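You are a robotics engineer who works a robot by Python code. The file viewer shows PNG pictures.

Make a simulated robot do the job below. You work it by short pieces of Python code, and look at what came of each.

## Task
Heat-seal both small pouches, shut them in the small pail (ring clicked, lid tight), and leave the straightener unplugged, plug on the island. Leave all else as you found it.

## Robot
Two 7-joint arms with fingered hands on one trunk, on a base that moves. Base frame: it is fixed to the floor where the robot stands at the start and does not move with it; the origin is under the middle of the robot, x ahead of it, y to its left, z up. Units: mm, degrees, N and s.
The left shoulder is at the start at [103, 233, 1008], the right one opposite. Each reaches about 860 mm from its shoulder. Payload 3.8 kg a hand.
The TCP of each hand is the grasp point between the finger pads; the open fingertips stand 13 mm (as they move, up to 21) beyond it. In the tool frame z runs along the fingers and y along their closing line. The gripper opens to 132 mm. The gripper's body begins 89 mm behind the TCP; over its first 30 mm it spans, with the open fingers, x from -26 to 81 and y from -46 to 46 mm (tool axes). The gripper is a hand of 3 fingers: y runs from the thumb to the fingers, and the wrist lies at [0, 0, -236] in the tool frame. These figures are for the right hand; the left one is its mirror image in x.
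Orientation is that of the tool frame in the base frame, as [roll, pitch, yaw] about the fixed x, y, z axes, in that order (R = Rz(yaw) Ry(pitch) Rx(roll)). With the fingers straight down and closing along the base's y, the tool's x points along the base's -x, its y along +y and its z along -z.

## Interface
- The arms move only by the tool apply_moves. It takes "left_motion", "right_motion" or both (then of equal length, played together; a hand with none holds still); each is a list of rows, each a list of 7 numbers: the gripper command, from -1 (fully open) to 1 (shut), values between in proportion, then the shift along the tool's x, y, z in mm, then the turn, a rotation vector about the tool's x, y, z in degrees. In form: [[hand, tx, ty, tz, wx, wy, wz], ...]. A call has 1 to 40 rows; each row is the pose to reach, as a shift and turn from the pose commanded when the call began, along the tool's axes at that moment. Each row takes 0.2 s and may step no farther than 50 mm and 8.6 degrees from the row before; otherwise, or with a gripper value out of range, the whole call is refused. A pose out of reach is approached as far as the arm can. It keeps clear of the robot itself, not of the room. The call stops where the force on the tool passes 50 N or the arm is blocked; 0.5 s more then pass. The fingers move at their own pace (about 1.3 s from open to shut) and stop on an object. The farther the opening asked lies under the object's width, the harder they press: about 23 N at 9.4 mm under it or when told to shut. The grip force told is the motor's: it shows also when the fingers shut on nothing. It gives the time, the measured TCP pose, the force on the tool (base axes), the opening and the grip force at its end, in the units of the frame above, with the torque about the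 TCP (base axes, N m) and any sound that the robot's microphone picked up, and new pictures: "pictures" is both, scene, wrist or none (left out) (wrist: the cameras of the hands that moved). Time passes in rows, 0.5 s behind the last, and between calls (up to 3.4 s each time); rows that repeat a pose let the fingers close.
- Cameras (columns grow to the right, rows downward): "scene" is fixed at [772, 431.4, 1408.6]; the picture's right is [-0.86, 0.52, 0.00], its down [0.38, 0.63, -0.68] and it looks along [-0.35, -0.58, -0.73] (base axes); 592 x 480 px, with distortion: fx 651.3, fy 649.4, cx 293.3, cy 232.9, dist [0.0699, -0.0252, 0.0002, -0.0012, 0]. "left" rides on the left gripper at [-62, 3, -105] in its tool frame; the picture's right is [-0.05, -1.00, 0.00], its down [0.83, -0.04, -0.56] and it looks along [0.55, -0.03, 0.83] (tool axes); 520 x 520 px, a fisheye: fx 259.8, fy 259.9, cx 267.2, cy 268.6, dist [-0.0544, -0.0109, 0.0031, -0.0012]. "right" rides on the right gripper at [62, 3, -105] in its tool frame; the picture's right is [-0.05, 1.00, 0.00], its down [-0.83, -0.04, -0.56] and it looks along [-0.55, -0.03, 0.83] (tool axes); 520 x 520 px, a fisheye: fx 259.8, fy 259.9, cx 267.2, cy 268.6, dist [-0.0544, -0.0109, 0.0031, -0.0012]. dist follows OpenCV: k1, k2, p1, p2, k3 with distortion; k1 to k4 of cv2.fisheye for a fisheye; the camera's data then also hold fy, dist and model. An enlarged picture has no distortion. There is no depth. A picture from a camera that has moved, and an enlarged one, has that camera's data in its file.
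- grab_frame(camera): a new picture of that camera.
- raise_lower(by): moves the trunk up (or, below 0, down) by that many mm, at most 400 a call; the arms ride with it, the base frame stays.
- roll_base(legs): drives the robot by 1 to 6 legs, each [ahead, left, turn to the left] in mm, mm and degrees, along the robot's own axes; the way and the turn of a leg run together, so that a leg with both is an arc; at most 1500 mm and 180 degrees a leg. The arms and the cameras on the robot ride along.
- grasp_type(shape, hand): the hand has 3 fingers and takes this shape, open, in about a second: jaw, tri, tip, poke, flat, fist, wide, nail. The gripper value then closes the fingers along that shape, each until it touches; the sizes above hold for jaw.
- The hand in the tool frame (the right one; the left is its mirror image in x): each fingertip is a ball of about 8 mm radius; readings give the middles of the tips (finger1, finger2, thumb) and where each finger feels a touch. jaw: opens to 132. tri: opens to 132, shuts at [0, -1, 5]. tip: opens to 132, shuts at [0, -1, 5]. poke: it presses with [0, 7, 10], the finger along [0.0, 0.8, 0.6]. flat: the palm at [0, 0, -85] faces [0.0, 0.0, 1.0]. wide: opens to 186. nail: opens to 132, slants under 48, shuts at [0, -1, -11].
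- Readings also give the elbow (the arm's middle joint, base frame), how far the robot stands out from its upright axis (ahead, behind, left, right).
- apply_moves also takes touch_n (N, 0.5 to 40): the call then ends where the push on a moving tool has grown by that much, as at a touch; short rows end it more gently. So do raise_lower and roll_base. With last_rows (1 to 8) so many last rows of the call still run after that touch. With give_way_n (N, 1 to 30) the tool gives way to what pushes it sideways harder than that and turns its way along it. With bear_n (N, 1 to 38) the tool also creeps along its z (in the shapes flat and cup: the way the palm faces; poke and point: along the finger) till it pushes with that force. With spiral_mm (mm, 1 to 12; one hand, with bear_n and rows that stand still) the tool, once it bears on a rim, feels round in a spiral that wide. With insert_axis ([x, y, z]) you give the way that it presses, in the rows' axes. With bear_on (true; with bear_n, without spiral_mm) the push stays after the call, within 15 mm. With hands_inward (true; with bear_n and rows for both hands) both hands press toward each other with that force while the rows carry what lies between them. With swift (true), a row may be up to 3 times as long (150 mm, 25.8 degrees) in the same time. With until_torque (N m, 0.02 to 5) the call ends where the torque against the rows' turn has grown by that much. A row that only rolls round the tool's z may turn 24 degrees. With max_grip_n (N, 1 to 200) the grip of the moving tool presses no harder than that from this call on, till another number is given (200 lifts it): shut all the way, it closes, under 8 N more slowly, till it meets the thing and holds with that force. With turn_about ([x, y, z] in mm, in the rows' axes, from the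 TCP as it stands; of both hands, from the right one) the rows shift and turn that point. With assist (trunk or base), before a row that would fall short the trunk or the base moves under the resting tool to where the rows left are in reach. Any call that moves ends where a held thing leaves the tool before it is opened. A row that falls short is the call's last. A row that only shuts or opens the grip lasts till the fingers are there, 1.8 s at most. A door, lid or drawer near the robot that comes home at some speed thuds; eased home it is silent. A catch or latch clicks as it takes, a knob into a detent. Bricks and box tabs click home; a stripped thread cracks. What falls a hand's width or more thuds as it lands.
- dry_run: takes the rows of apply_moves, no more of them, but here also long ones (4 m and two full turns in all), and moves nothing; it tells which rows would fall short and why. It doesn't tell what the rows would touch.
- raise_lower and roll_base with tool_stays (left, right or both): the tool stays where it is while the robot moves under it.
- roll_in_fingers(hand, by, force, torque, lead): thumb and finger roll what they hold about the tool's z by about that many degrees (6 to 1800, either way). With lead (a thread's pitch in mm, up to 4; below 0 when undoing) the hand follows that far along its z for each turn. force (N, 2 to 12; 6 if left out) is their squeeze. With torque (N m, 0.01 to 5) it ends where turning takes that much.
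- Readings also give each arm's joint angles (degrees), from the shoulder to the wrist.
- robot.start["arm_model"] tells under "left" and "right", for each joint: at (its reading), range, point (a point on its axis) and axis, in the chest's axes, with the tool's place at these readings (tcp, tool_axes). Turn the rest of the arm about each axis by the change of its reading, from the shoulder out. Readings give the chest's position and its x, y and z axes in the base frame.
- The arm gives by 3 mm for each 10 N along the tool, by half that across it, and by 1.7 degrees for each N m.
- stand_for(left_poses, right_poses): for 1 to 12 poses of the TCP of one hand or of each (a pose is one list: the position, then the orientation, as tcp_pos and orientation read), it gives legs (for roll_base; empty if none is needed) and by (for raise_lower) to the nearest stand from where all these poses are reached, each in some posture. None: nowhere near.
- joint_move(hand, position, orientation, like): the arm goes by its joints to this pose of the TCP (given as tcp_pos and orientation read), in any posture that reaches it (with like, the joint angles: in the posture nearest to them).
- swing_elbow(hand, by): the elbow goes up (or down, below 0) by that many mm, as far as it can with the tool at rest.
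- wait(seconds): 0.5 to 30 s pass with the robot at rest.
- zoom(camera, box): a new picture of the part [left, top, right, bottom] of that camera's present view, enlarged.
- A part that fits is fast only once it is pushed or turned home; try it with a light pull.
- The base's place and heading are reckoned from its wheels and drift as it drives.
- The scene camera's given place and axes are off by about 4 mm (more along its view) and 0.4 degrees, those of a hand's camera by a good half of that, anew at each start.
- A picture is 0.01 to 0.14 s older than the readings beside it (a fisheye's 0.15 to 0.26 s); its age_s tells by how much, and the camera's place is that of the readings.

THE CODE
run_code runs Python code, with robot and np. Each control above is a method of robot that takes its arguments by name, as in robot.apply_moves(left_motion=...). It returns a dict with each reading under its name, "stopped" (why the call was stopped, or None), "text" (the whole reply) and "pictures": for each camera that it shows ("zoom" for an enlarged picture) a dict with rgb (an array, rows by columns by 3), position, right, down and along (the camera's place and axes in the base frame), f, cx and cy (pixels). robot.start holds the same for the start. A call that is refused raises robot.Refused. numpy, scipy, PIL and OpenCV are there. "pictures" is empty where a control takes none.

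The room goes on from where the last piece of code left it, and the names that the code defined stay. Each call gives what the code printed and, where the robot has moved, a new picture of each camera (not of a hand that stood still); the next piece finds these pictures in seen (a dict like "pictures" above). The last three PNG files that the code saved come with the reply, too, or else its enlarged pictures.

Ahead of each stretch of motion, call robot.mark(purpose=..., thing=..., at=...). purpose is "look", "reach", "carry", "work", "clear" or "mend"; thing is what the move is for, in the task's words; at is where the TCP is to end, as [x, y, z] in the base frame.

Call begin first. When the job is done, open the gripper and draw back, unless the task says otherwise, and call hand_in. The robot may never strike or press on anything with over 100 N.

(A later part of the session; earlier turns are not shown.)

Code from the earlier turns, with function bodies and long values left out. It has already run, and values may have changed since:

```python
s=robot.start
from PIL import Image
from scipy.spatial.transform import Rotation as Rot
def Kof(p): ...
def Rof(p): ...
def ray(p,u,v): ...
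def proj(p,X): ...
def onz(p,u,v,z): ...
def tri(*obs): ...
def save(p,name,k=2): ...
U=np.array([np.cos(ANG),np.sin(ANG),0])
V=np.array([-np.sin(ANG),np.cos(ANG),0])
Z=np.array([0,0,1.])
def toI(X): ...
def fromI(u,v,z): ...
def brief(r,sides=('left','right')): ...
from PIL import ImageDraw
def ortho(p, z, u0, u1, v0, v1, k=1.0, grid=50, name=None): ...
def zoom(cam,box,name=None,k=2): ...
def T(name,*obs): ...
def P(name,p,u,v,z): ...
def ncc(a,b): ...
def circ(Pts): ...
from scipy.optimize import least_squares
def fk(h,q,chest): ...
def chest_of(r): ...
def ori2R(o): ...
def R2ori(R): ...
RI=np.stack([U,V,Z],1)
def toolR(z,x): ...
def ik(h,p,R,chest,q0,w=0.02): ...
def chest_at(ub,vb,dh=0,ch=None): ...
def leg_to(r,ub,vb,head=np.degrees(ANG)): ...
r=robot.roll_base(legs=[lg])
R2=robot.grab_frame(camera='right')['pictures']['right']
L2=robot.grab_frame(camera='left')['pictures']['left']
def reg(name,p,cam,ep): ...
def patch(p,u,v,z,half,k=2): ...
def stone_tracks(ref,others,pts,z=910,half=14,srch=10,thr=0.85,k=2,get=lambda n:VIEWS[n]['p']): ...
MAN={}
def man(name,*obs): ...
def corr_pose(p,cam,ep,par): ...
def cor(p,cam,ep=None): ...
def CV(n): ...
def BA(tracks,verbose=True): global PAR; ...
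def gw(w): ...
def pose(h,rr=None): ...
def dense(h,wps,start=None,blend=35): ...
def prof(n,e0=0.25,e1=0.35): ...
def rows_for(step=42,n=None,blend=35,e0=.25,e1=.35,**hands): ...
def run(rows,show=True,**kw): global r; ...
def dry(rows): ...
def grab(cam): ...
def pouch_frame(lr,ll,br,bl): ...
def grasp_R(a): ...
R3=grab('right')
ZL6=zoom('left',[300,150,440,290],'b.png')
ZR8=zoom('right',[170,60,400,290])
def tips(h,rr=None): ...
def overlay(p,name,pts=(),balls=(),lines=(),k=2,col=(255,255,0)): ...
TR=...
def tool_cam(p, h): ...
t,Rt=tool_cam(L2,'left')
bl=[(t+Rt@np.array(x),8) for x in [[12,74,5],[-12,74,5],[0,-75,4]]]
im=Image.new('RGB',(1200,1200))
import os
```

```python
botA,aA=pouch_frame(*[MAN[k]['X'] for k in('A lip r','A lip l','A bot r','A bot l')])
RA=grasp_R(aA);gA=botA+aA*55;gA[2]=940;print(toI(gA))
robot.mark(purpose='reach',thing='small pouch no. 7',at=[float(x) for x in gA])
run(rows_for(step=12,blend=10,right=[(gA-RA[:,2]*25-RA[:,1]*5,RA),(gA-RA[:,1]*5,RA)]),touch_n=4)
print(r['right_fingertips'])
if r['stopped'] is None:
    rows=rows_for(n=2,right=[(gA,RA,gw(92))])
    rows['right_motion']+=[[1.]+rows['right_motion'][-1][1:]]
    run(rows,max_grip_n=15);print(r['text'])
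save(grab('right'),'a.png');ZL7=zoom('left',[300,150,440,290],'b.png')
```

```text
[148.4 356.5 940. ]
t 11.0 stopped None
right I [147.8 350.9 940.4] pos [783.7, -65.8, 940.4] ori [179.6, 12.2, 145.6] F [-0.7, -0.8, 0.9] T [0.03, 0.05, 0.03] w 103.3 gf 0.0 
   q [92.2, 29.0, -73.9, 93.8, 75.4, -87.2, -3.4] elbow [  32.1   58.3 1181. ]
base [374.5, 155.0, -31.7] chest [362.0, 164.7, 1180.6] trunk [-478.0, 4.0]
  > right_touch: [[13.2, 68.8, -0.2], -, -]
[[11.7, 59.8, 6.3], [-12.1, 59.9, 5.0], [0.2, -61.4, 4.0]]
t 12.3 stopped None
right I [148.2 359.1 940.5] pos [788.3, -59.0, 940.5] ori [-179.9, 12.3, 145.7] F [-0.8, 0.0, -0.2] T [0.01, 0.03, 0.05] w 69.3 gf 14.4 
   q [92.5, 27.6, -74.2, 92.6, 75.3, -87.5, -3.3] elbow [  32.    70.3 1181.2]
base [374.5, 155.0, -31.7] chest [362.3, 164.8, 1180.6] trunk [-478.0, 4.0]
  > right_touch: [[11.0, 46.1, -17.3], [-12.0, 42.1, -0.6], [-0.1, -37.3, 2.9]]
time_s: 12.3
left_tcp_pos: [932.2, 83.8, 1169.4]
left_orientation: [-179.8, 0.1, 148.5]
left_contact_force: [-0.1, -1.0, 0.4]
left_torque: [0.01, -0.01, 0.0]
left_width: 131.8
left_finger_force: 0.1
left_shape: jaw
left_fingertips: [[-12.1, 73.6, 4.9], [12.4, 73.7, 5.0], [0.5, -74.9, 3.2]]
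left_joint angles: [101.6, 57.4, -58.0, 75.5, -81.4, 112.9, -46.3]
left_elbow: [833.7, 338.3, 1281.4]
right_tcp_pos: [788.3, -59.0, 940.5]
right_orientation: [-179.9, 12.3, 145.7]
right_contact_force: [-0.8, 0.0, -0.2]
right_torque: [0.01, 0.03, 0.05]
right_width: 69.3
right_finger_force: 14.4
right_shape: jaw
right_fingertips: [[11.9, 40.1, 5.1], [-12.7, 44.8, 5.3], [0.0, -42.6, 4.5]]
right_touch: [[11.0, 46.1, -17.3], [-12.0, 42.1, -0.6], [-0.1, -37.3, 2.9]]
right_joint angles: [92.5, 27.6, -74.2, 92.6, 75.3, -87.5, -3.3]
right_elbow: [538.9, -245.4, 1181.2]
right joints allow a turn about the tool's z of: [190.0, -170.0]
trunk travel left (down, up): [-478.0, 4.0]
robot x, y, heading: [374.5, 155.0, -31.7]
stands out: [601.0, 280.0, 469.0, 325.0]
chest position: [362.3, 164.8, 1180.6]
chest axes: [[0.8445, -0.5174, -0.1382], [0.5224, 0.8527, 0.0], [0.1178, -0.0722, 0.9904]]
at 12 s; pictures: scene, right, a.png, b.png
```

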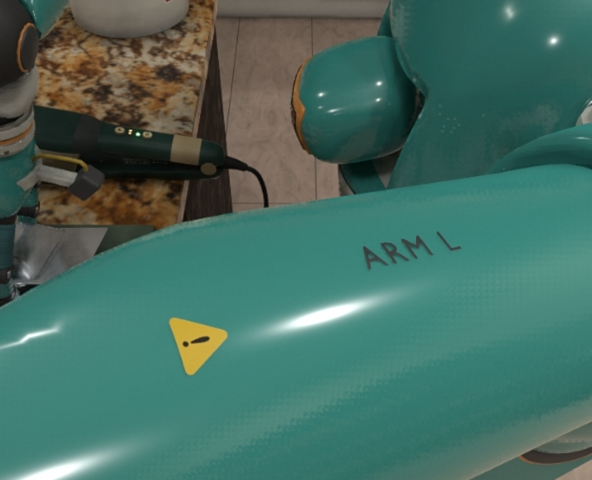

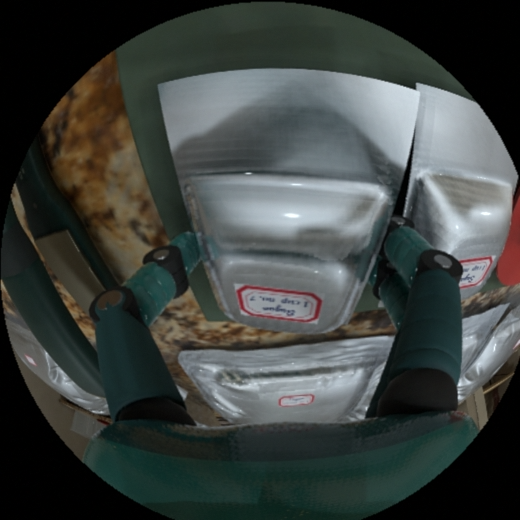

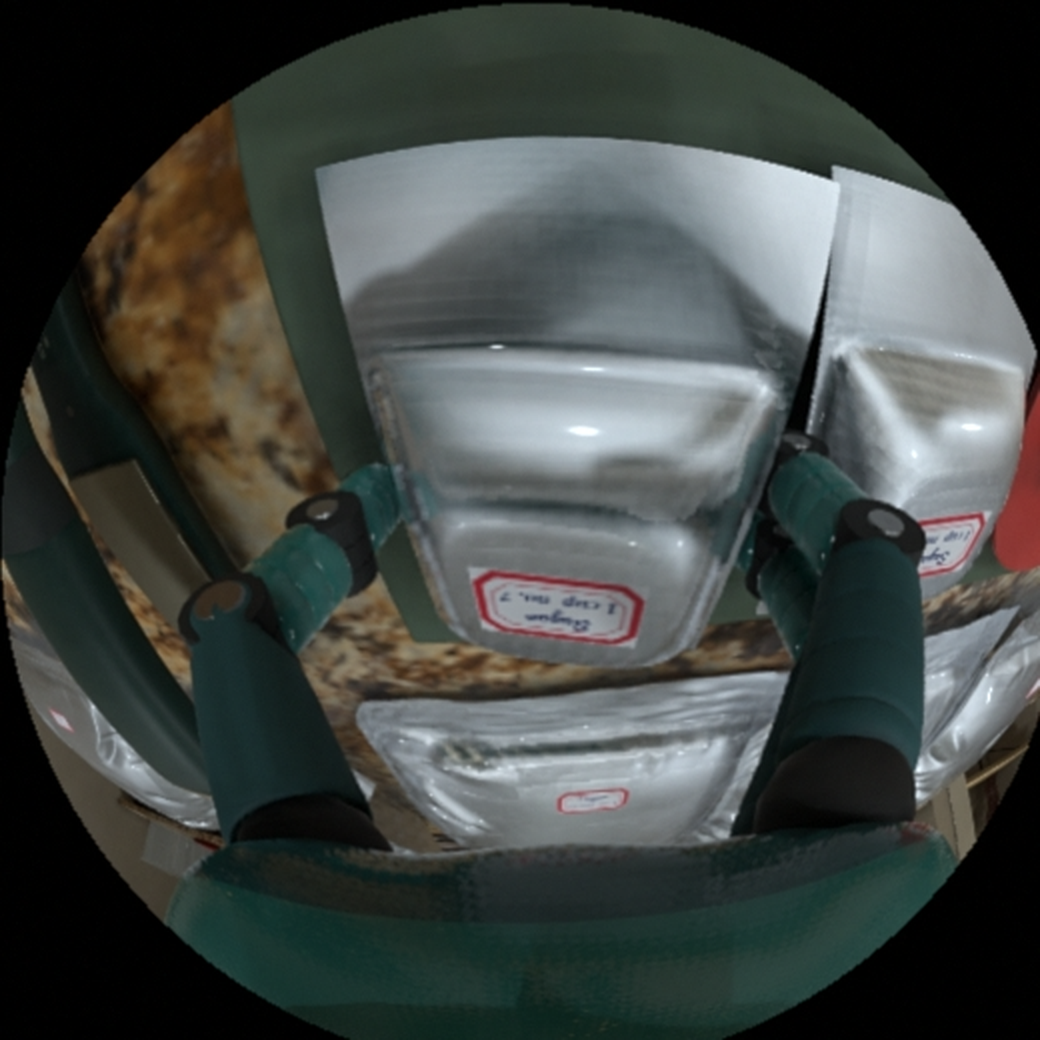

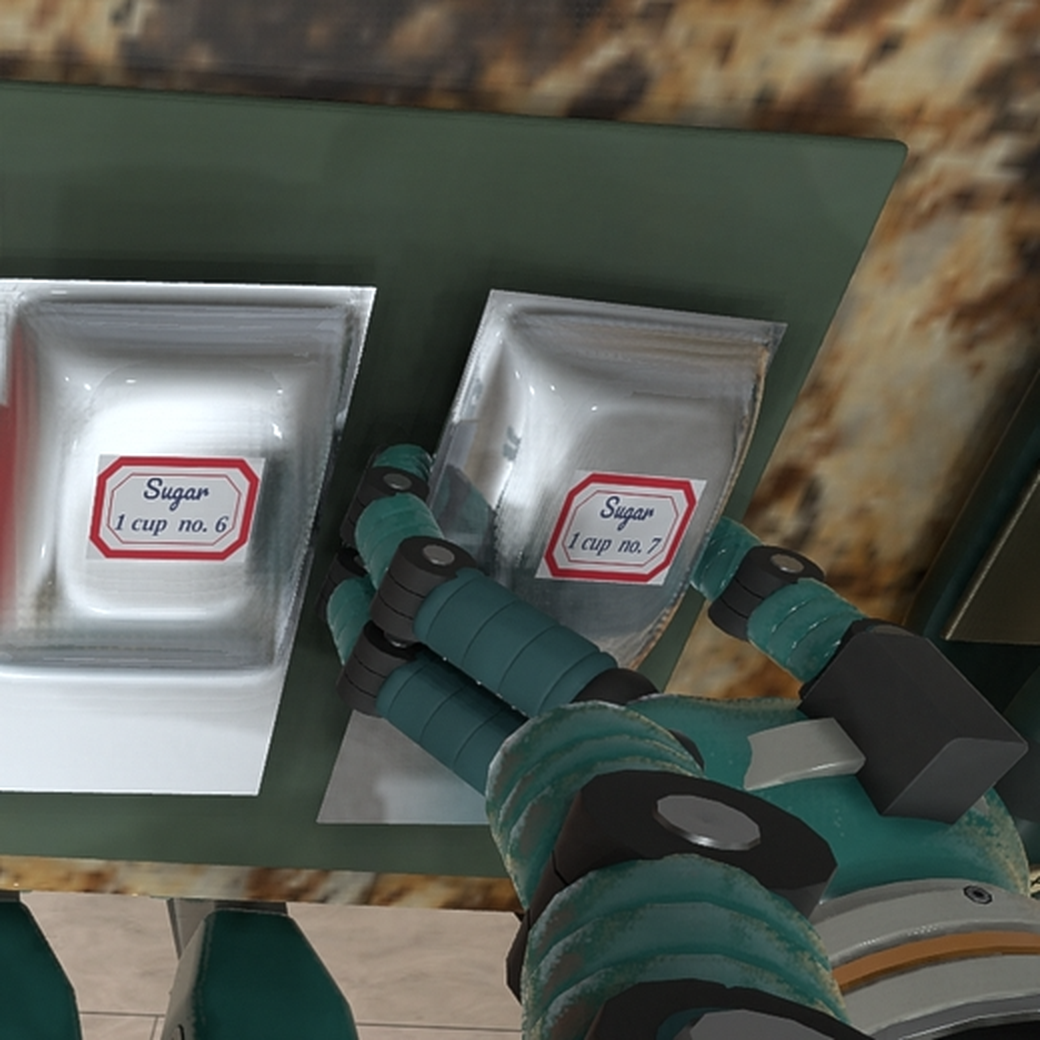

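```python
R4=grab('right')
# label far corners in the pouch's own frame, from pouch B in the left view
def pframe(lr,ll,br,bl):
    bot=(br+bl)/2;a=(lr+ll)/2-bot;a/=np.linalg.norm(a);y=(lr+br-ll-bl);y-=a*(y@a);y/=np.linalg.norm(y);return bot,np.stack([a,y,np.cross(a,y)],1)
b0,Rp0=pframe(*[MAN[k]['X'] for k in('A lip r','A lip l','A bot r','A bot l')])
for k in('A lip r','A lip l','A bot r','A bot l','label A nl','label A nr'): print(k,Rp0.T@(MAN[k]['X']-b0))
for uv in [(368,916),(527,910)]: print('label far',Rp0.T@(onz(CV('ZR8'),uv[0]/2,uv[1]/2,961.5)-b0))
PM={'lr':[140,45,0],'ll':[140,-45,0],'br':[0,45,0],'bl':[0,-45,0],'nr':[61,19.5,21],'nl':[61,-19.5,21],'fr':[35,19.5,21],'fl':[35,-19.5,21]}
def fit_pouch(obs,b=None,Rp=None):
    b=b0 if b is None else b;Rp=Rp0 if Rp is None else Rp
    def f(x):
        Rr=Rot.from_rotvec(x[3:]).as_matrix()@Rp;o=[]
        for p,k,u,v in obs:
            c,d=ray(p,u/2,v/2);w=b+x[:3]+Rr@PM[k]-c;o+=list(w-d*(w@d))
        return o
    o=least_squares(f,np.zeros(6));Rr=Rot.from_rotvec(o.x[3:]).as_matrix()@Rp
    print('res',np.linalg.norm(np.reshape(o.fun,(-1,3)),axis=1));return b+o.x[:3],Rr
cR=cor(R4,'r');cL=cor(ZL7,'l')
bP,RP=fit_pouch([(cR,'lr',316,170),(cR,'ll',840,183),(cR,'nr',470,567),(cR,'nl',650,587),(cR,'fr',481,630),(cR,'fl',636,648),
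 (cL,'bl',491,290),(cL,'br',788,323),(cL,'ll',317,822),(cL,'fl',577,470),(cL,'fr',707,479),(cL,'nl',535,577),(cL,'nr',663,585)])
for k in PM: print(k,toI(bP+RP@PM[k]))
print('euler rel. to rest',Rot.from_matrix(Rp0.T@RP).as_euler('xyz',degrees=True))
t,Rt=pose('right')
for x in r['right_touch']: print('touch in pouch frame',RP.T@(t+Rt@x-bP))
for x in r['right_fingertips']: print('tip in pouch frame',RP.T@(t+Rt@x-bP))
```

```text
A lip r [140.4  45.2   0.2]
A lip l [139.9 -45.2  -0.2]
A bot r [ 0.1 44.8 -0.2]
A bot l [ -0.1 -44.8   0.2]
label A nl [ 61.2 -19.5  20.8]
label A nr [61.2 19.5 21. ]
label far [35.5 20.2 21.3]
label far [ 35.2 -19.5  21.3]
res [0.5 1.8 2.  0.7 0.7 0.8 1.8 1.8 1.8 0.7 1.4 0.9 1.4]
lr [ 63.3 325.6 940.1]
ll [ 69.7 413.3 959.2]
br [202.8 317.  932.6]
bl [209.2 404.7 951.6]
nr [144.7 341.1 961.8]
nl [147.5 379.1 970. ]
fr [170.6 339.5 960.3]
fl [173.4 377.5 968.6]
euler rel. to rest [-12.2  -2.8  -0.4]
touch in pouch frame [ 73.  -41.7   0.1]
touch in pouch frame [ 46.4 -35.9  -8.9]
touch in pouch frame [56.3 43.2  1.8]
tip in pouch frame [ 67.9 -31.2 -20. ]
tip in pouch frame [ 44.2 -37.3 -14.8]
tip in pouch frame [55.9 48.7  1.4]
at 12 s; pictures: none, as the robot has not moved
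```

```python
t,Rt=pose('right');HB=Rt.T@(bP-t);HR=Rt.T@RP
def tool_for(ref_local,X,Rp):
    Rt=Rp@HR.T;b=X-Rp@np.array(ref_local,float);return b-Rt@HB,Rt
def Rpouch(yaw,pitch=0,roll=0):   # yaw of the lip direction in the island frame; pitch>0: lip up
    return RI@Rot.from_euler('ZYX',[yaw,-pitch,roll],degrees=True).as_matrix()
print('yaw now',np.degrees(np.arctan2(RP[:,0]@V,RP[:,0]@U)))
ch=chest_of(r)
for nm,(X,Rp) in {'ins':(fromI(177,212,934),Rpouch(90)),'pre':(fromI(177,160,950),Rpouch(90)),'over':(fromI(130,250,1045),Rpouch(135))}.items():
    p,Rr=tool_for([140,0,0],X,Rp);print(nm,toI(p),RI.T@Rr[:,2]*10,ik('right',p,Rr,ch,np.array(r['right_joint angles'])))
c=bP+RP@[55,0,0]
p,Rr=tool_for([55,0,0],c+Z*28-V*8,Rpouch(175,2,-6))
robot.mark(purpose='carry',thing='small pouch no. 7',at=[float(x) for x in tool_for([140,0,0],fromI(177,212,934),Rpouch(90))[0]])
run(rows_for(step=12,right=[(p,Rr)]))
save(grab('right'),'a.png')
```

```text
yaw now 176.4943154417913
ins [170.8 129.4 930.5] [-2.  -2.7 -9.4] (array([  87.6,   43.4,  -75.1,   77.5,   89.1, -104.3,   49.6]), np.float64(0.003756157918405801), np.float64(0.0017550466933126067))
pre [170.8  77.4 946.5] [-2.  -2.7 -9.4] (array([  87.4,   50.7,  -75. ,   80.3,   89.7, -104.6,   45.1]), np.float64(0.003919357219607776), np.float64(0.0016091166209495785))
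over [ 184.   187.3 1041.5] [ 0.4 -3.3 -9.4] (array([ 100.1,   41.1,  -73.1,   84.4,   87. , -109.1,   15.2]), np.float64(0.0019940270326797753), np.float64(0.0007519380883907477))
t 13.5 stopped None
right I [147.2 348.5 969.2] pos [781.9, -67.5, 969.2] ori [-173.5, 13.0, 146.0] F [0.6, 0.2, -1.8] T [0.02, 0.02, -0.03] w 60.7 gf 14.5 
   q [97.0, 25.9, -74.4, 90.0, 78.0, -94.3, -3.3] elbow [  35.5   85.1 1202.4]
base [374.5, 155.0, -31.7] chest [362.3, 164.8, 1180.6] trunk [-478.0, 4.0]
  > right_touch: [[10.9, 44.1, -21.2], [-12.1, 36.8, 3.1], [0.9, -32.6, 3.2]]
at 14 s; pictures: scene, right, a.png
```

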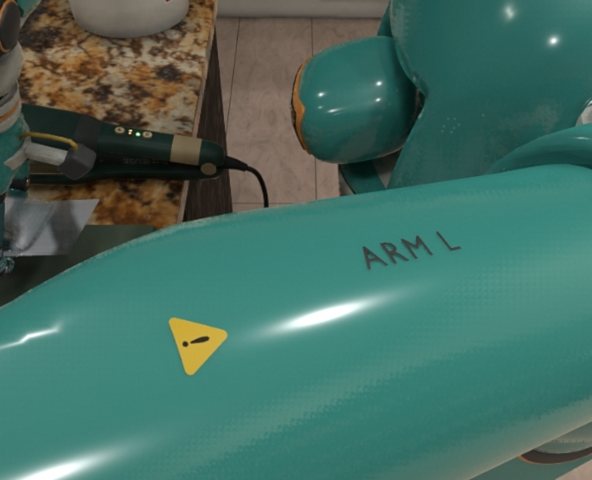

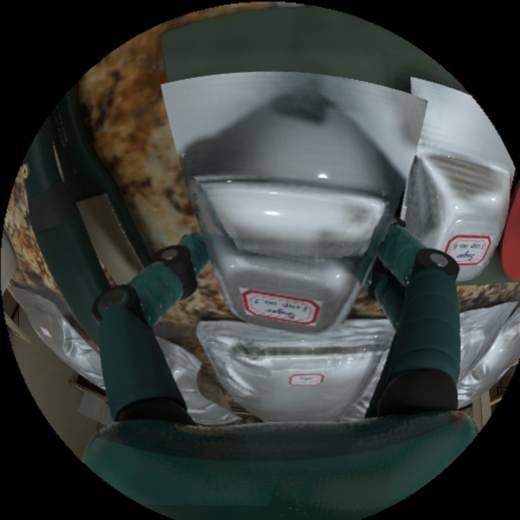

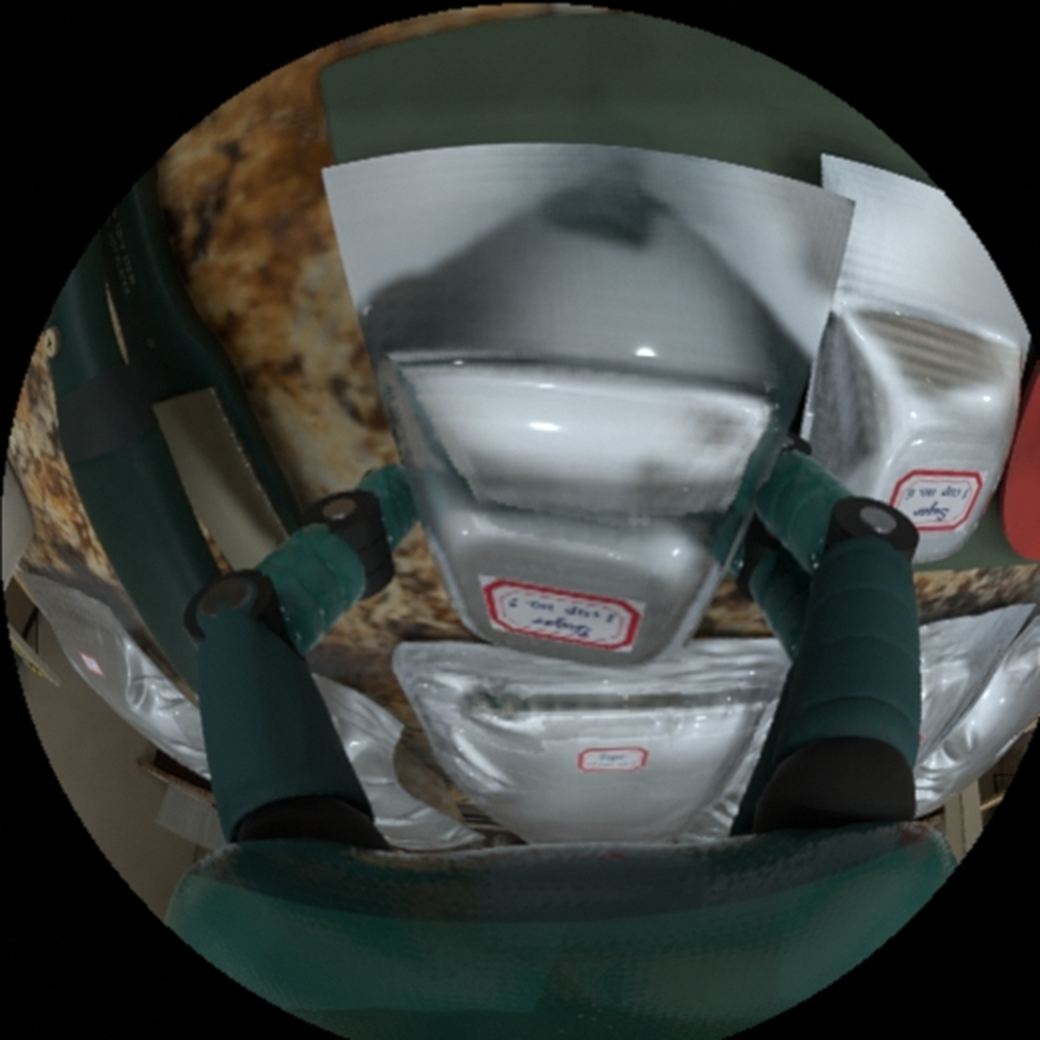

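```python
R5=grab('right');save(R5,'a.png');ZL8=zoom('left',[320,160,440,290],'b.png');ZS4=zoom('scene',[0,160,140,290],'c.png')
print(r['right_fingertips'])
```

```text
[[12.5, 37.0, 4.8], [-11.8, 43.3, 4.7], [0.7, -38.4, 3.7]]
at 14 s; pictures: a.png, b.png, c.png
```

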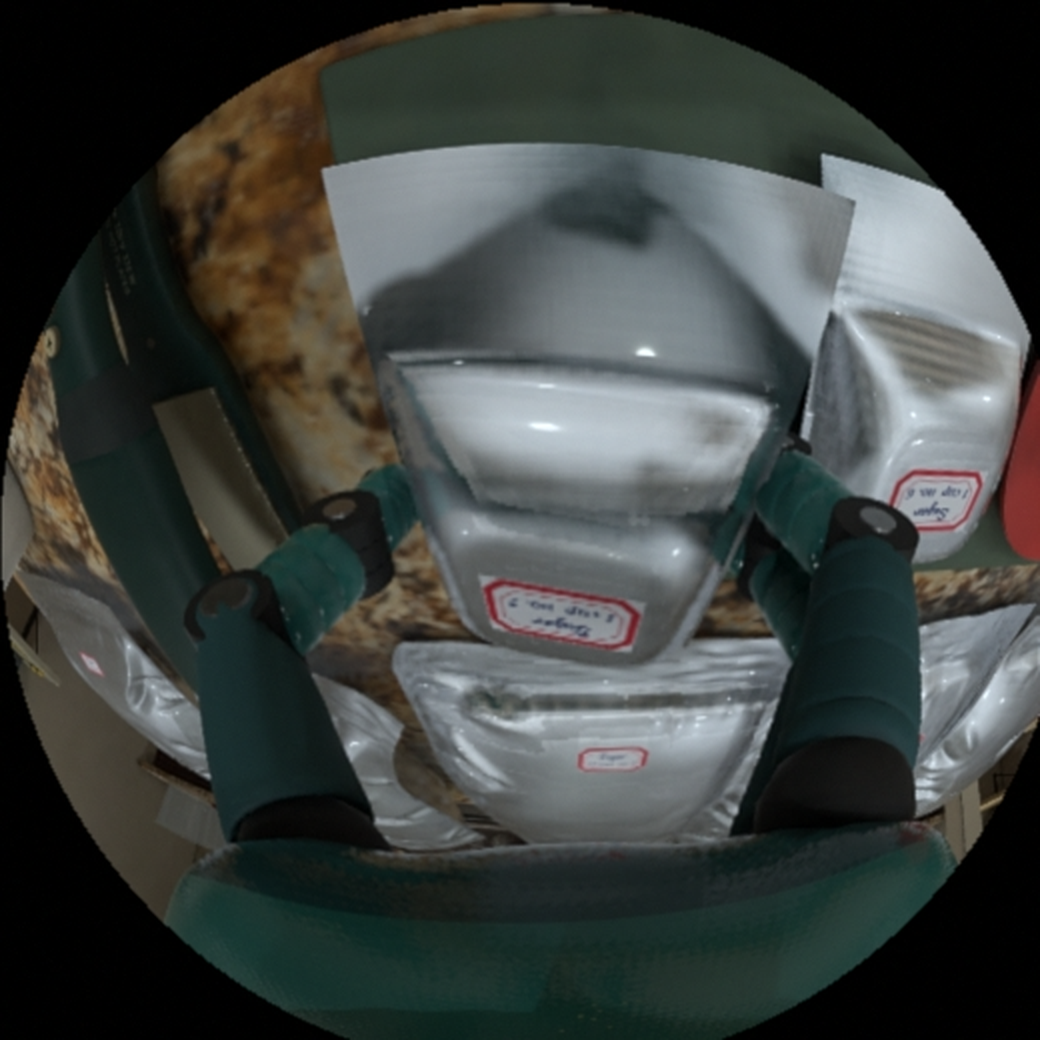

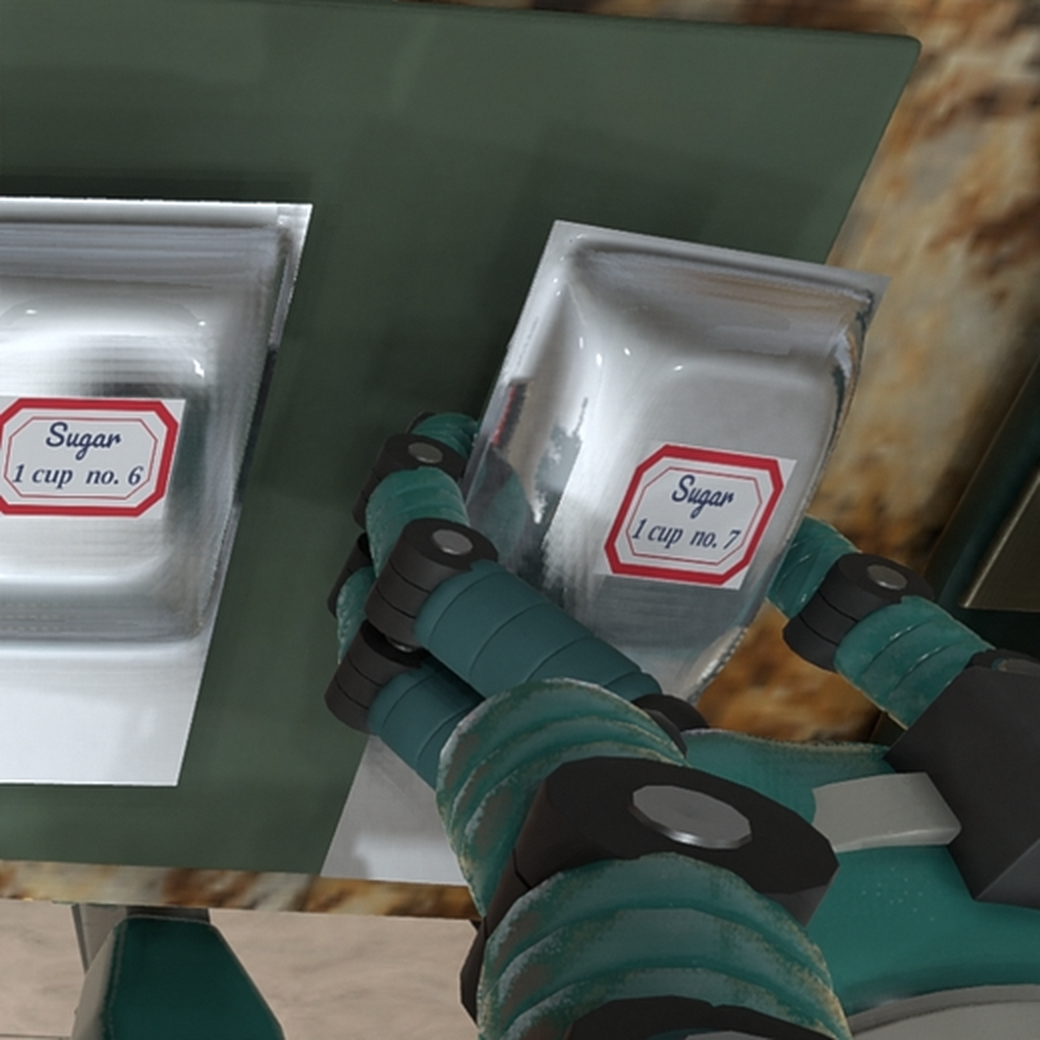

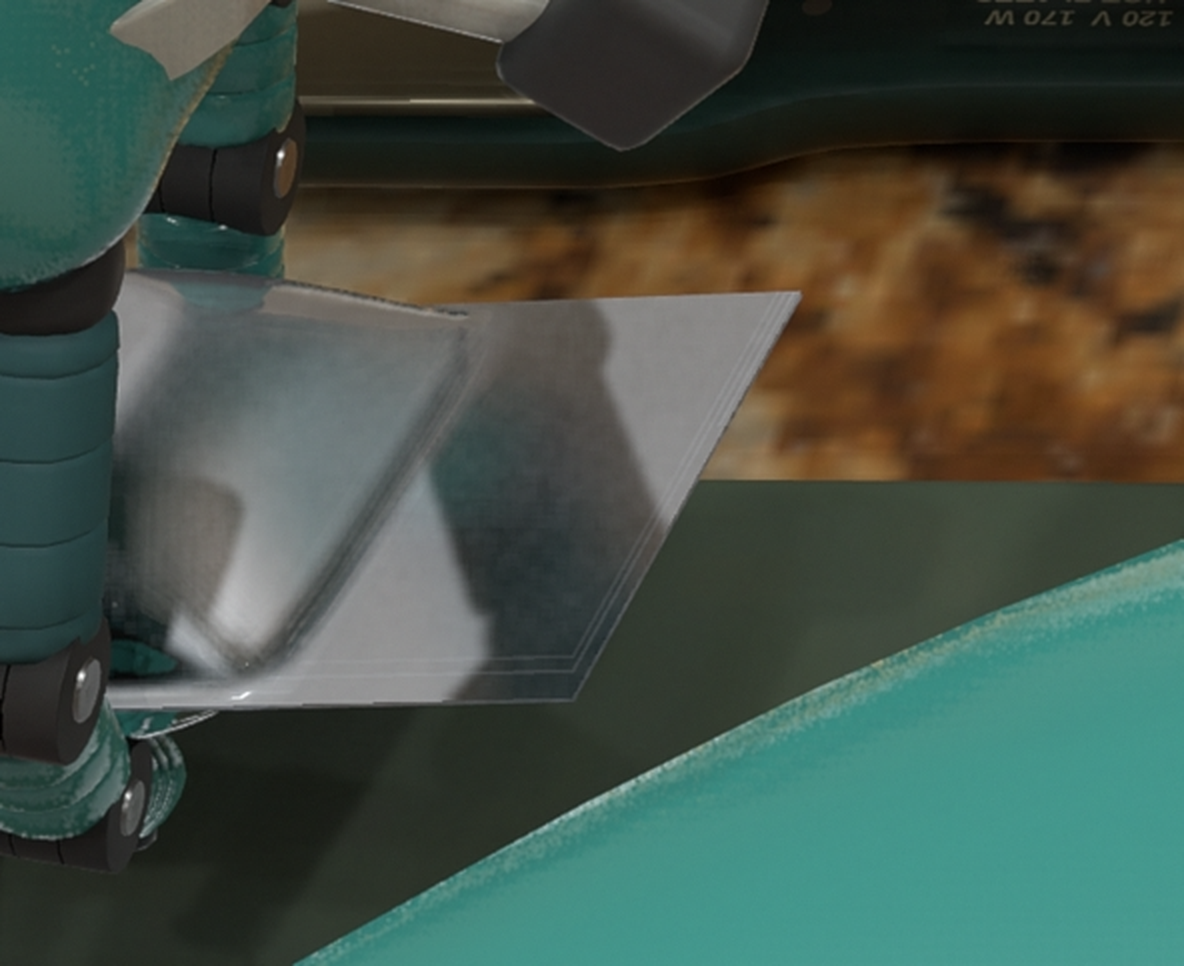

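```python
cR=cor(R5,'r');cL=cor(ZL8,'l');cS=cor(ZS4,'s')
bP,RP=fit_pouch([(cR,'lr',323,169),(cR,'ll',855,201),(cR,'nr',479,574),(cR,'nl',645,602),(cR,'fl',633,654),
 (cL,'bl',555,220),(cL,'br',889,278),(cL,'ll',319,877),(cL,'fr',797,460),(cL,'nl',596,573),(cL,'nr',741,589),(cS,'lr',801,291),(cS,'ll',575,700)],bP,RP)
def pstate(b,Rp):
    print('ypr',Rot.from_matrix(RI.T@Rp).as_euler('ZYX',degrees=True)*[1,-1,1],{k:toI(b+Rp@PM[k]) for k in('lr','ll','br','bl')})
    t,Rt=pose('right');print('in hand',Rt.T@(b-t),Rot.from_matrix(Rt.T@Rp).as_euler('ZYX',degrees=True))
    for x in r.get('right_touch',[]):
        if x is not None and x!='-': print('touch',Rp.T@(t+Rt@x-b))
    for x in r['right_fingertips']: print('tip',Rp.T@(t+Rt@x-b))
pstate(bP,RP);print('before',HB,Rot.from_matrix(HR).as_euler('ZYX',degrees=True))
```

```text
res [2.  3.7 4.6 0.1 0.5 4.  3.3 2.8 2.9 1.5 2.8 2.  2.5]
ypr [176.1   6.5 -12.7] {'lr': array([ 64.6, 320.8, 974.2]), 'll': array([ 72.8, 408.3, 993.7]), 'br': array([203.4, 311.3, 958.4]), 'bl': array([211.6, 398.8, 978. ])}
in hand [-58.2  10.9  13.3] [ -1.   19.5 160.7]
touch [ 76.1 -35.7  -2.2]
touch [ 46.5 -23.4 -14.1]
touch [59.8 43.5  4.2]
tip [ 69.1 -20.7 -23.5]
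tip [ 46.1 -29.  -17.7]
tip [59.6 49.1  5.7]
before [-56.7   4.8  10.7] [  0.5  15.4 167.7]
at 14 s; pictures: none, as the robot has not moved
```

```python
lr=T('lr',(cR,323,169),(cS,801,291));ll=T('ll',(cR,855,201),(cS,575,700),(cL,319,877));T('ll RL',(cR,855,201),(cL,319,877));T('ll RS',(cR,855,201),(cS,575,700))
nr=T('nr',(cR,479,574),(cL,741,589));nl=T('nl',(cR,645,602),(cL,596,573));fl=T('fl',(cR,633,654),(cL,648,447))
print(np.linalg.norm(lr-ll),np.linalg.norm(nr-nl),np.linalg.norm((lr+ll)/2-(nr+nl)/2))
T('sh l',(cR,790,400),(cS,243,697));T('sh r',(cR,385,352),(cS,470,316))
b2,R2_=fit_pouch([(cR,'nr',479,574),(cR,'nl',645,602),(cR,'fl',633,654),(cL,'bl',555,220),(cL,'br',889,278),(cL,'fr',797,460),(cL,'nl',596,573),(cL,'nr',741,589)],bP,RP);pstate(b2,R2_)
print('lip in body frame',R2_.T@(lr-b2),R2_.T@(ll-b2))
```

```text
lr [ 64.2 325.4 980.1] [1.0, 1.0]
ll [ 73.7 405.1 992.2] [1.3, 1.5, 0.6]
ll RL [ 74.6 405.7 992.4] [0.4, 0.4]
ll RS [ 73.5 404.8 992.7] [1.3, 1.3]
nr [147.4 340.3 994.4] [0.5, 0.5]
nl [151.6 373.9 998.8] [0.5, 0.5]
fl [175.8 372.  996.3] [0.4, 0.4]
81.18095731502356 34.191027176833586 81.64060938535866
sh l [112.7 399.3 987.5] [0.1, 0.1]
sh r [104.  328.1 979.5] [0.9, 0.9]
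res [4.1 1.9 1.4 3.  0.4 1.7 0.6 0.7]
ypr [173.    7.  -13.6] {'lr': array([ 62.4, 327.9, 974.8]), 'll': array([ 75.6, 414.4, 995.8]), 'br': array([200.3, 310.9, 957.7]), 'bl': array([213.6, 397.4, 978.7])}
in hand [-57.7  10.   13.3] [  2.2  20.4 160.5]
touch [ 77.5 -32.3  -2.9]
touch [ 47.2 -21.4 -14.6]
touch [56.9 45.7  5.2]
tip [ 69.7 -17.3 -23.9]
tip [ 47.2 -26.9 -18.4]
tip [56.3 51.3  6.8]
lip in body frame [138.6  45.9   5.9] [140.4 -34.9  -1.4]
at 14 s; pictures: none, as the robot has not moved
```

```python
def fit_pouch(obs,b,Rp):
    def f(x):
        Rr=Rot.from_rotvec(x[3:6]).as_matrix()@Rp;o=[]
        for p,k,u,v in obs:
            c,d=ray(p,u/2,v/2);w=b+x[:3]+Rr@(np.array(PM[k])*[1+x[8],1+x[6],1+x[7]])-c;o+=list(w-d*(w@d))
        return o+[x[6]*3,x[7]*5,x[8]*40]
    o=least_squares(f,np.zeros(9));Rr=Rot.from_rotvec(o.x[3:6]).as_matrix()@Rp
    print('res',np.linalg.norm(np.reshape(o.fun,(-1,3)),axis=1),'scale y,z,x %',o.x[6:]*100);return b+o.x[:3],Rr
bP,RP=fit_pouch([(cR,'lr',323,169),(cR,'ll',855,201),(cR,'nr',479,574),(cR,'nl',645,602),(cR,'fl',633,654),
 (cL,'bl',555,220),(cL,'br',889,278),(cL,'ll',319,877),(cL,'fr',797,460),(cL,'nl',596,573),(cL,'nr',741,589),(cS,'lr',801,291),(cS,'ll',575,700)],bP,RP)
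pstate(bP,RP)
r4=r;c4=cor(R4,'r');c7=cor(ZL7,'l')
b4,Rp4=fit_pouch([(c4,'lr',316,170),(c4,'ll',840,183),(c4,'nr',470,567),(c4,'nl',650,587),(c4,'fr',481,630),(c4,'fl',636,648),
 (c7,'bl',491,290),(c7,'br',788,323),(c7,'ll',317,822),(c7,'fl',577,470),(c7,'fr',707,479),(c7,'nl',535,577),(c7,'nr',663,585)],bP,RP)
t4,Rt4=tool_cam(R4,'right');print('before',Rt4.T@(b4-t4),Rot.from_matrix(Rt4.T@Rp4).as_euler('ZYX',degrees=True))
```

```text
res [0.6 1.6 0.4 0.7 1.1 0.8 1.  0.9 0.9 0.8 0.8 2.3 1.4 0.5] scale y,z,x % [-13.1  -4.4  -0.5]
ypr [174.6   8.   -7.1] {'lr': array([ 63.3, 322.6, 982.5]), 'll': array([ 73.3, 411.4, 993.5]), 'br': array([201.3, 309.5, 963. ]), 'bl': array([211.3, 398.2, 974. ])}
in hand [-57.2   9.6  12.9] [  0.4  21.2 166.6]
touch [ 76.  -34.7  -0.9]
touch [ 45.8 -24.5 -13.2]
touch [57.4 44.2 -1.6]
tip [ 68.1 -22.1 -23.4]
tip [ 45.5 -30.4 -16.3]
tip [57.  49.9 -0.7]
res [0.3 0.4 0.3 0.6 1.  0.3 0.3 0.3 0.4 0.5 0.5 0.9 0.6 0.5] scale y,z,x % [-5.5 -4.3 -1.1]
before [-56.6   5.5   7.8] [  1.1  16.7 169.9]
at 14 s; pictures: none, as the robot has not moved
```

```python
t,Rt=pose('right');HB=Rt.T@(bP-t);HR=Rt.T@RP
RPRESS=toolR([0.8,-0.4,-1],[-1,0,0])
w1=tool_for([55,0,0],fromI(145,335,1032),Rpouch(168,8,-4))
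w2=tool_for([55,0,0],fromI(135,210,1045),Rpouch(130,8,-2))
w3=tool_for([55,0,0],fromI(165,70,1030),Rpouch(94,6,0))
w4=tool_for([55,0,0],fromI(177,62,950),Rpouch(89,2,0))
rows=rows_for(step=32,blend=25,right=[w1,w2,w3,w4],left=[(fromI(130,440,1075),RPRESS,1.)]);dry(rows)
# clearance of the pouch and fingertips over the straightener along the rows
def top_of(u,v): return (973+0.2*(min(u,240)-65)) if (-40<u<258 and 175<v<242) else (917 if v>297 else 911)
for row in rows['right_motion']:
    p=t+Rt@row[1:4];Rr=Rt@Rot.from_rotvec(np.radians(row[4:])).as_matrix();b=p+Rr@HB;Rp=Rr@HR
    Q=[toI(b+Rp@[x,y,z]) for x,y,z in [(x,y,0) for x in(0,70,100,120,140) for y in(-45,-20,0,20,45)]+[(x,y,-25) for x in (20,50,80) for y in (-30,0,30)]]+[toI(p+Rr@np.array(x))-[0,0,9] for x in r['right_fingertips']]
    print(toI(p),round(min(q[2]-top_of(q[0],q[1]) for q in Q)),end='; ')
```

```text
22 rows: every row is in reach
left fingertips at the last pose, as now bent (base frame): [[862.0, 72.0, 1049.0], [843.0, 78.0, 1036.0], [780.0, -43.0, 1099.0]]
right fingertips at the last pose, as now bent (base frame): [[685.0, -329.0, 927.0], [679.0, -352.0, 933.0], [617.0, -300.0, 949.0]]
[145.7 344.2 979.5] 36; [143.6 338.4 993.3] 51; [ 141.1  330.7 1009.7] 67; [ 138.6  319.7 1022.7] 83; [ 136.3  304.2 1027.9] 88; [ 133.9  285.5 1030. ] 31; [ 131.5  266.7 1032.1] 17; [ 129.1  247.9 1034.3] 18; [ 126.7  229.1 1036.4] 18; [ 125.2  210.  1037.9] 19; [ 127.4  189.2 1037.2] 18; [ 132.2  167.2 1034.8] 19; [ 137.1  145.1 1032.3] 24; [ 141.9  123.1 1029.9] 45; [ 146.7  101.6 1027.5] 46; [ 150.9   83.4 1023.7] 88; [ 154.6   73.5 1011.5] 75; [157.7  69.9 993.7] 57; [160.4  68.3 976.6] 40; [162.5  67.  962.6] 26; [164.2  66.  951.7] 15; [165.3  65.3 944.1] 7;
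at 14 s; pictures: scene
```

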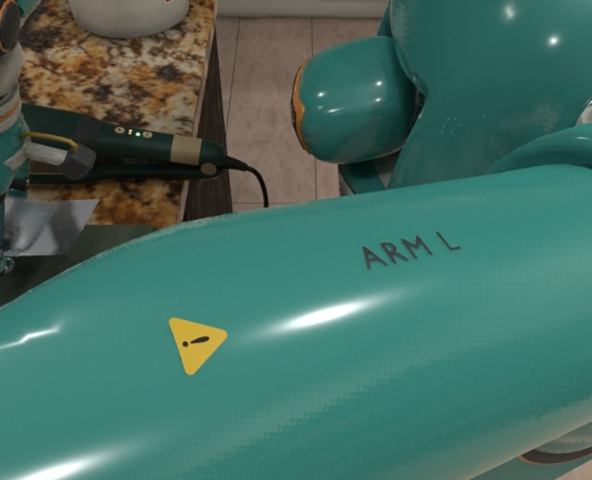

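```python
c6=CV('ZR6');c2=CV('ZL2')
for uv in [(464,423),(520,438),(580,446),(640,450),(675,448)]: T('tip',(c6,502,985),(c2,*uv))
for uv in [(190,783),(230,790),(270,792),(310,793)]: T('band',(c6,493,610),(c2,*uv))
w4=tool_for([55,0,0],fromI(177,62,950),Rpouch(89,4,0))
rows=rows_for(step=32,blend=25,right=[w1,w2,w3,w4],left=[(fromI(130,440,1075),RPRESS,1.)])
run(rows);print(r['right_fingertips'],r['left_fingertips'])
R6=grab('right');L6=grab('left');save(R6,'a.png');save(L6,'b.png')
```

```text
tip [235.3 209.1 970.8] [7.1, 7.1]
tip [231.4 207.9 985.1] [4.7, 4.7]
tip [229.  206.7 997.5] [1.7, 1.7]
tip [ 227.3  205.6 1008.1] [1.2, 1.2]
tip [ 227.1  204.9 1013.1] [3.2, 3.2]
band [102.5 211.7 956. ] [5.5, 5.5]
band [105.  210.5 969.8] [3.2, 3.2]
band [107.8 209.2 981.2] [0.4, 0.4]
band [110.7 208.  991.6] [2.4, 2.4]
t 18.5 stopped None
left I [ 129.3  440.2 1073.7] pos [814.3, 20.1, 1073.7] ori [-153.7, 33.5, 164.1] F [0.4, 0.1, 0.2] T [-0.01, -0.03, 0.02] w 0.2 gf 23.3 
   q [84.3, 71.3, -58.8, 135.7, -115.1, 71.3, 6.7] elbow [ -70.7  803.  1231.8]
right I [165.2  65.  943.6] pos [650.0, -319.1, 943.6] ori [-166.0, 16.5, 63.1] F [0.2, 0.2, -1.5] T [0.02, 0.0, 0.01] w 60.7 gf 14.7 
   q [94.8, 52.3, -88.7, 81.0, 96.8, -98.2, 44.3] elbow [  -0.7  -54.  1228.5]
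base [374.5, 155.0, -31.7] chest [362.6, 164.6, 1180.3] trunk [-478.0, 4.0]
  > right_touch: [[11.5, 44.2, -22.4], [-12.3, 37.1, 3.9], [0.0, -32.4, 3.0]]
[[12.5, 37.0, 4.8], [-11.8, 43.3, 4.7], [0.3, -37.9, 4.0]] [[-12.7, 3.1, 4.7], [12.7, 1.6, 3.3], [-0.2, -1.7, 2.2]]
at 19 s; pictures: scene, right, left, a.png, b.png
```

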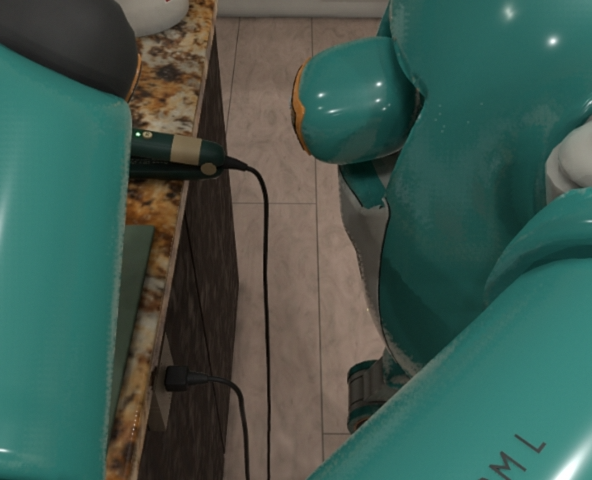

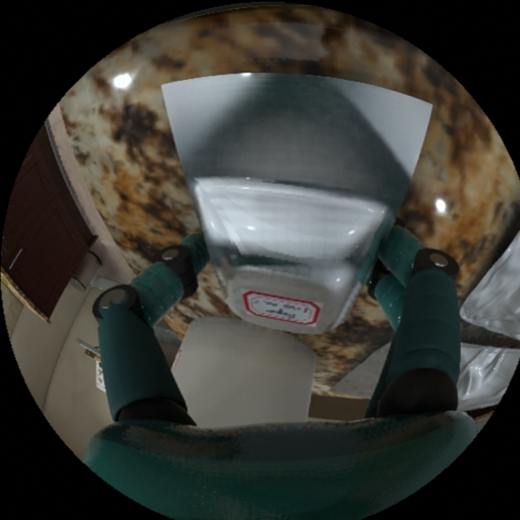

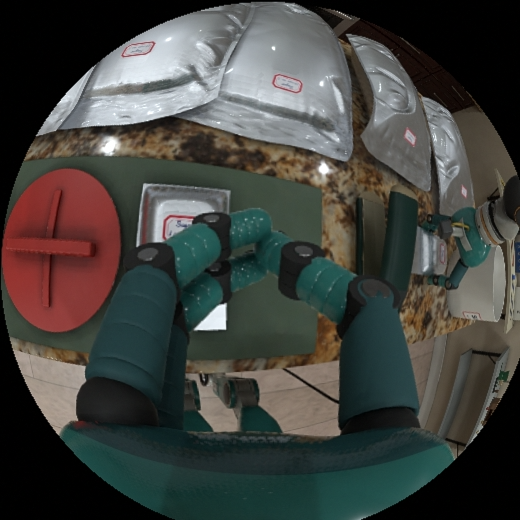

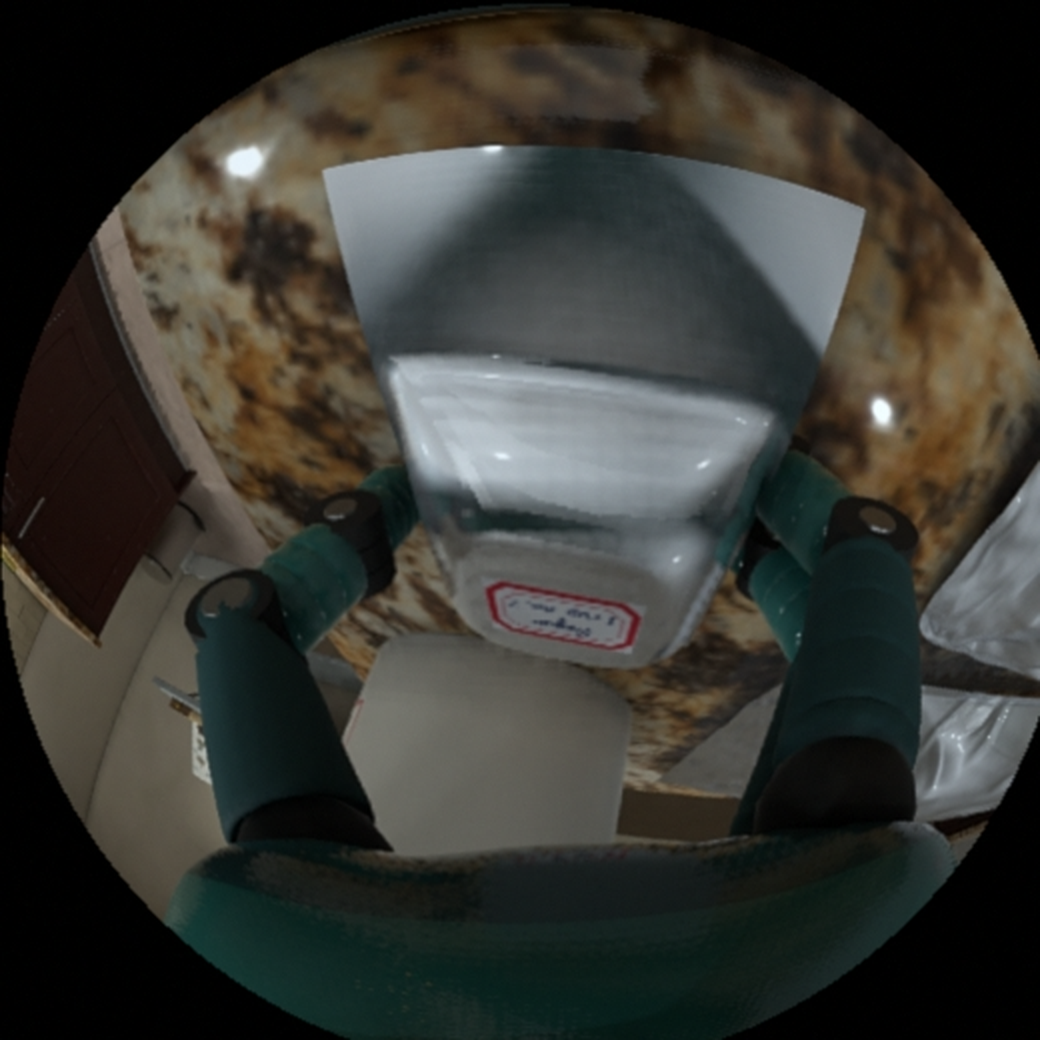

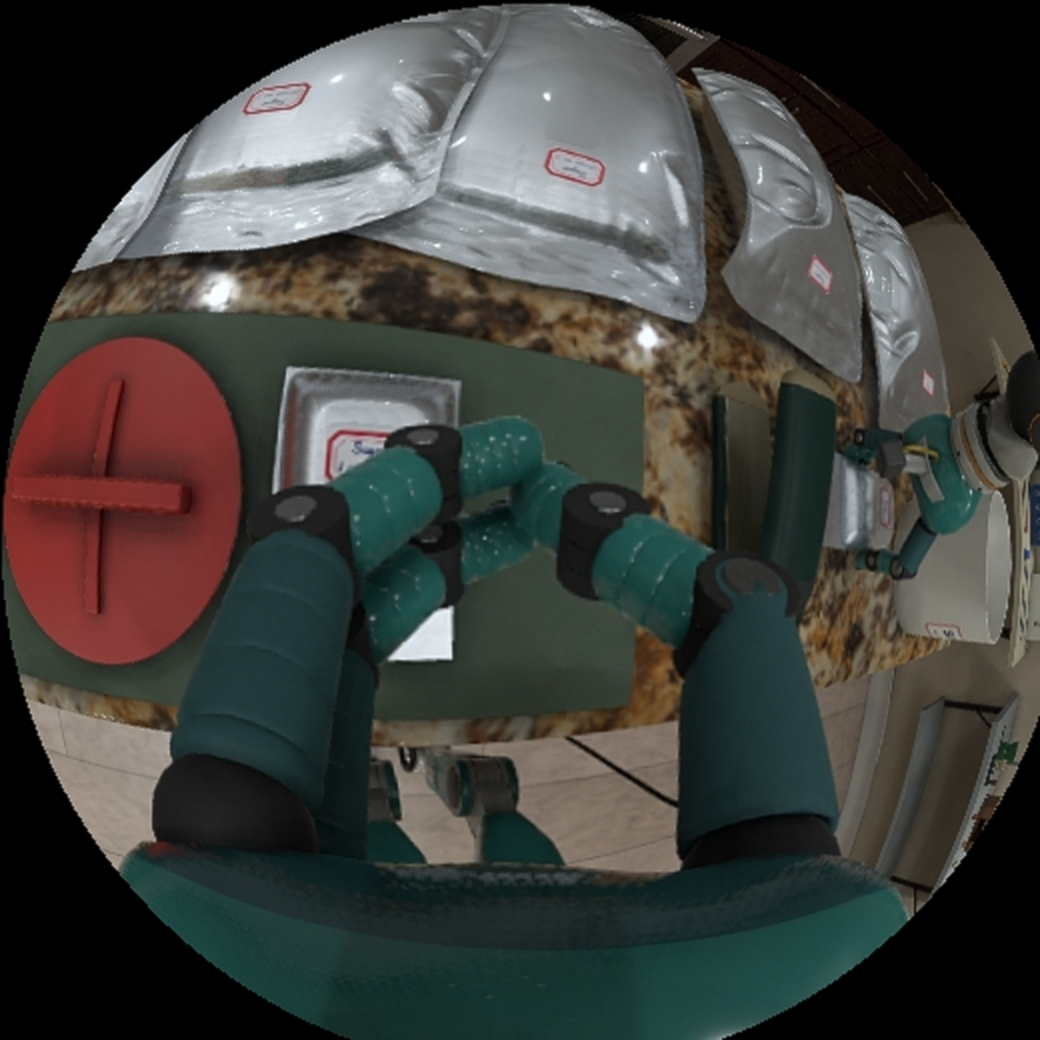

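```python
ZL9=zoom('left',[350,180,480,300],'a.png')
t,Rt=pose('right');b=t+Rt@HB;Rp=Rt@HR
box=[b+Rp@[x,y*.87,0] for x,y in[(0,45),(140,45),(140,-45),(0,-45),(0,45)]]
cam=[t+Rt@np.array(x) for x in [(62,3,-105),(81,3,-89),(81,3,-119)]]
overlay(cor(ZL9,'l'),'a.png',cam+[MAN['plate near l']['X'],MAN['plate far r']['X']],[(x,8) for x in tips('right')],[box])
print([toI(x) for x in box]);print([toI(x) for x in cam])
ZW=zoom('right',[70,320,130,400],'b.png')
```

```text
[array([136.8,   7.3, 945.6]), array([139.1, 146.9, 955.3]), array([217.4, 145.6, 955.4]), array([215. ,   6. , 945.6]), array([136.8,   7.3, 945.6])]
[array([ 186.6,  155.1, 1023. ]), array([ 181.7,  168.6, 1002.7]), array([ 188.3,  177.4, 1030.6])]
at 19 s; pictures: a.png, b.png
```

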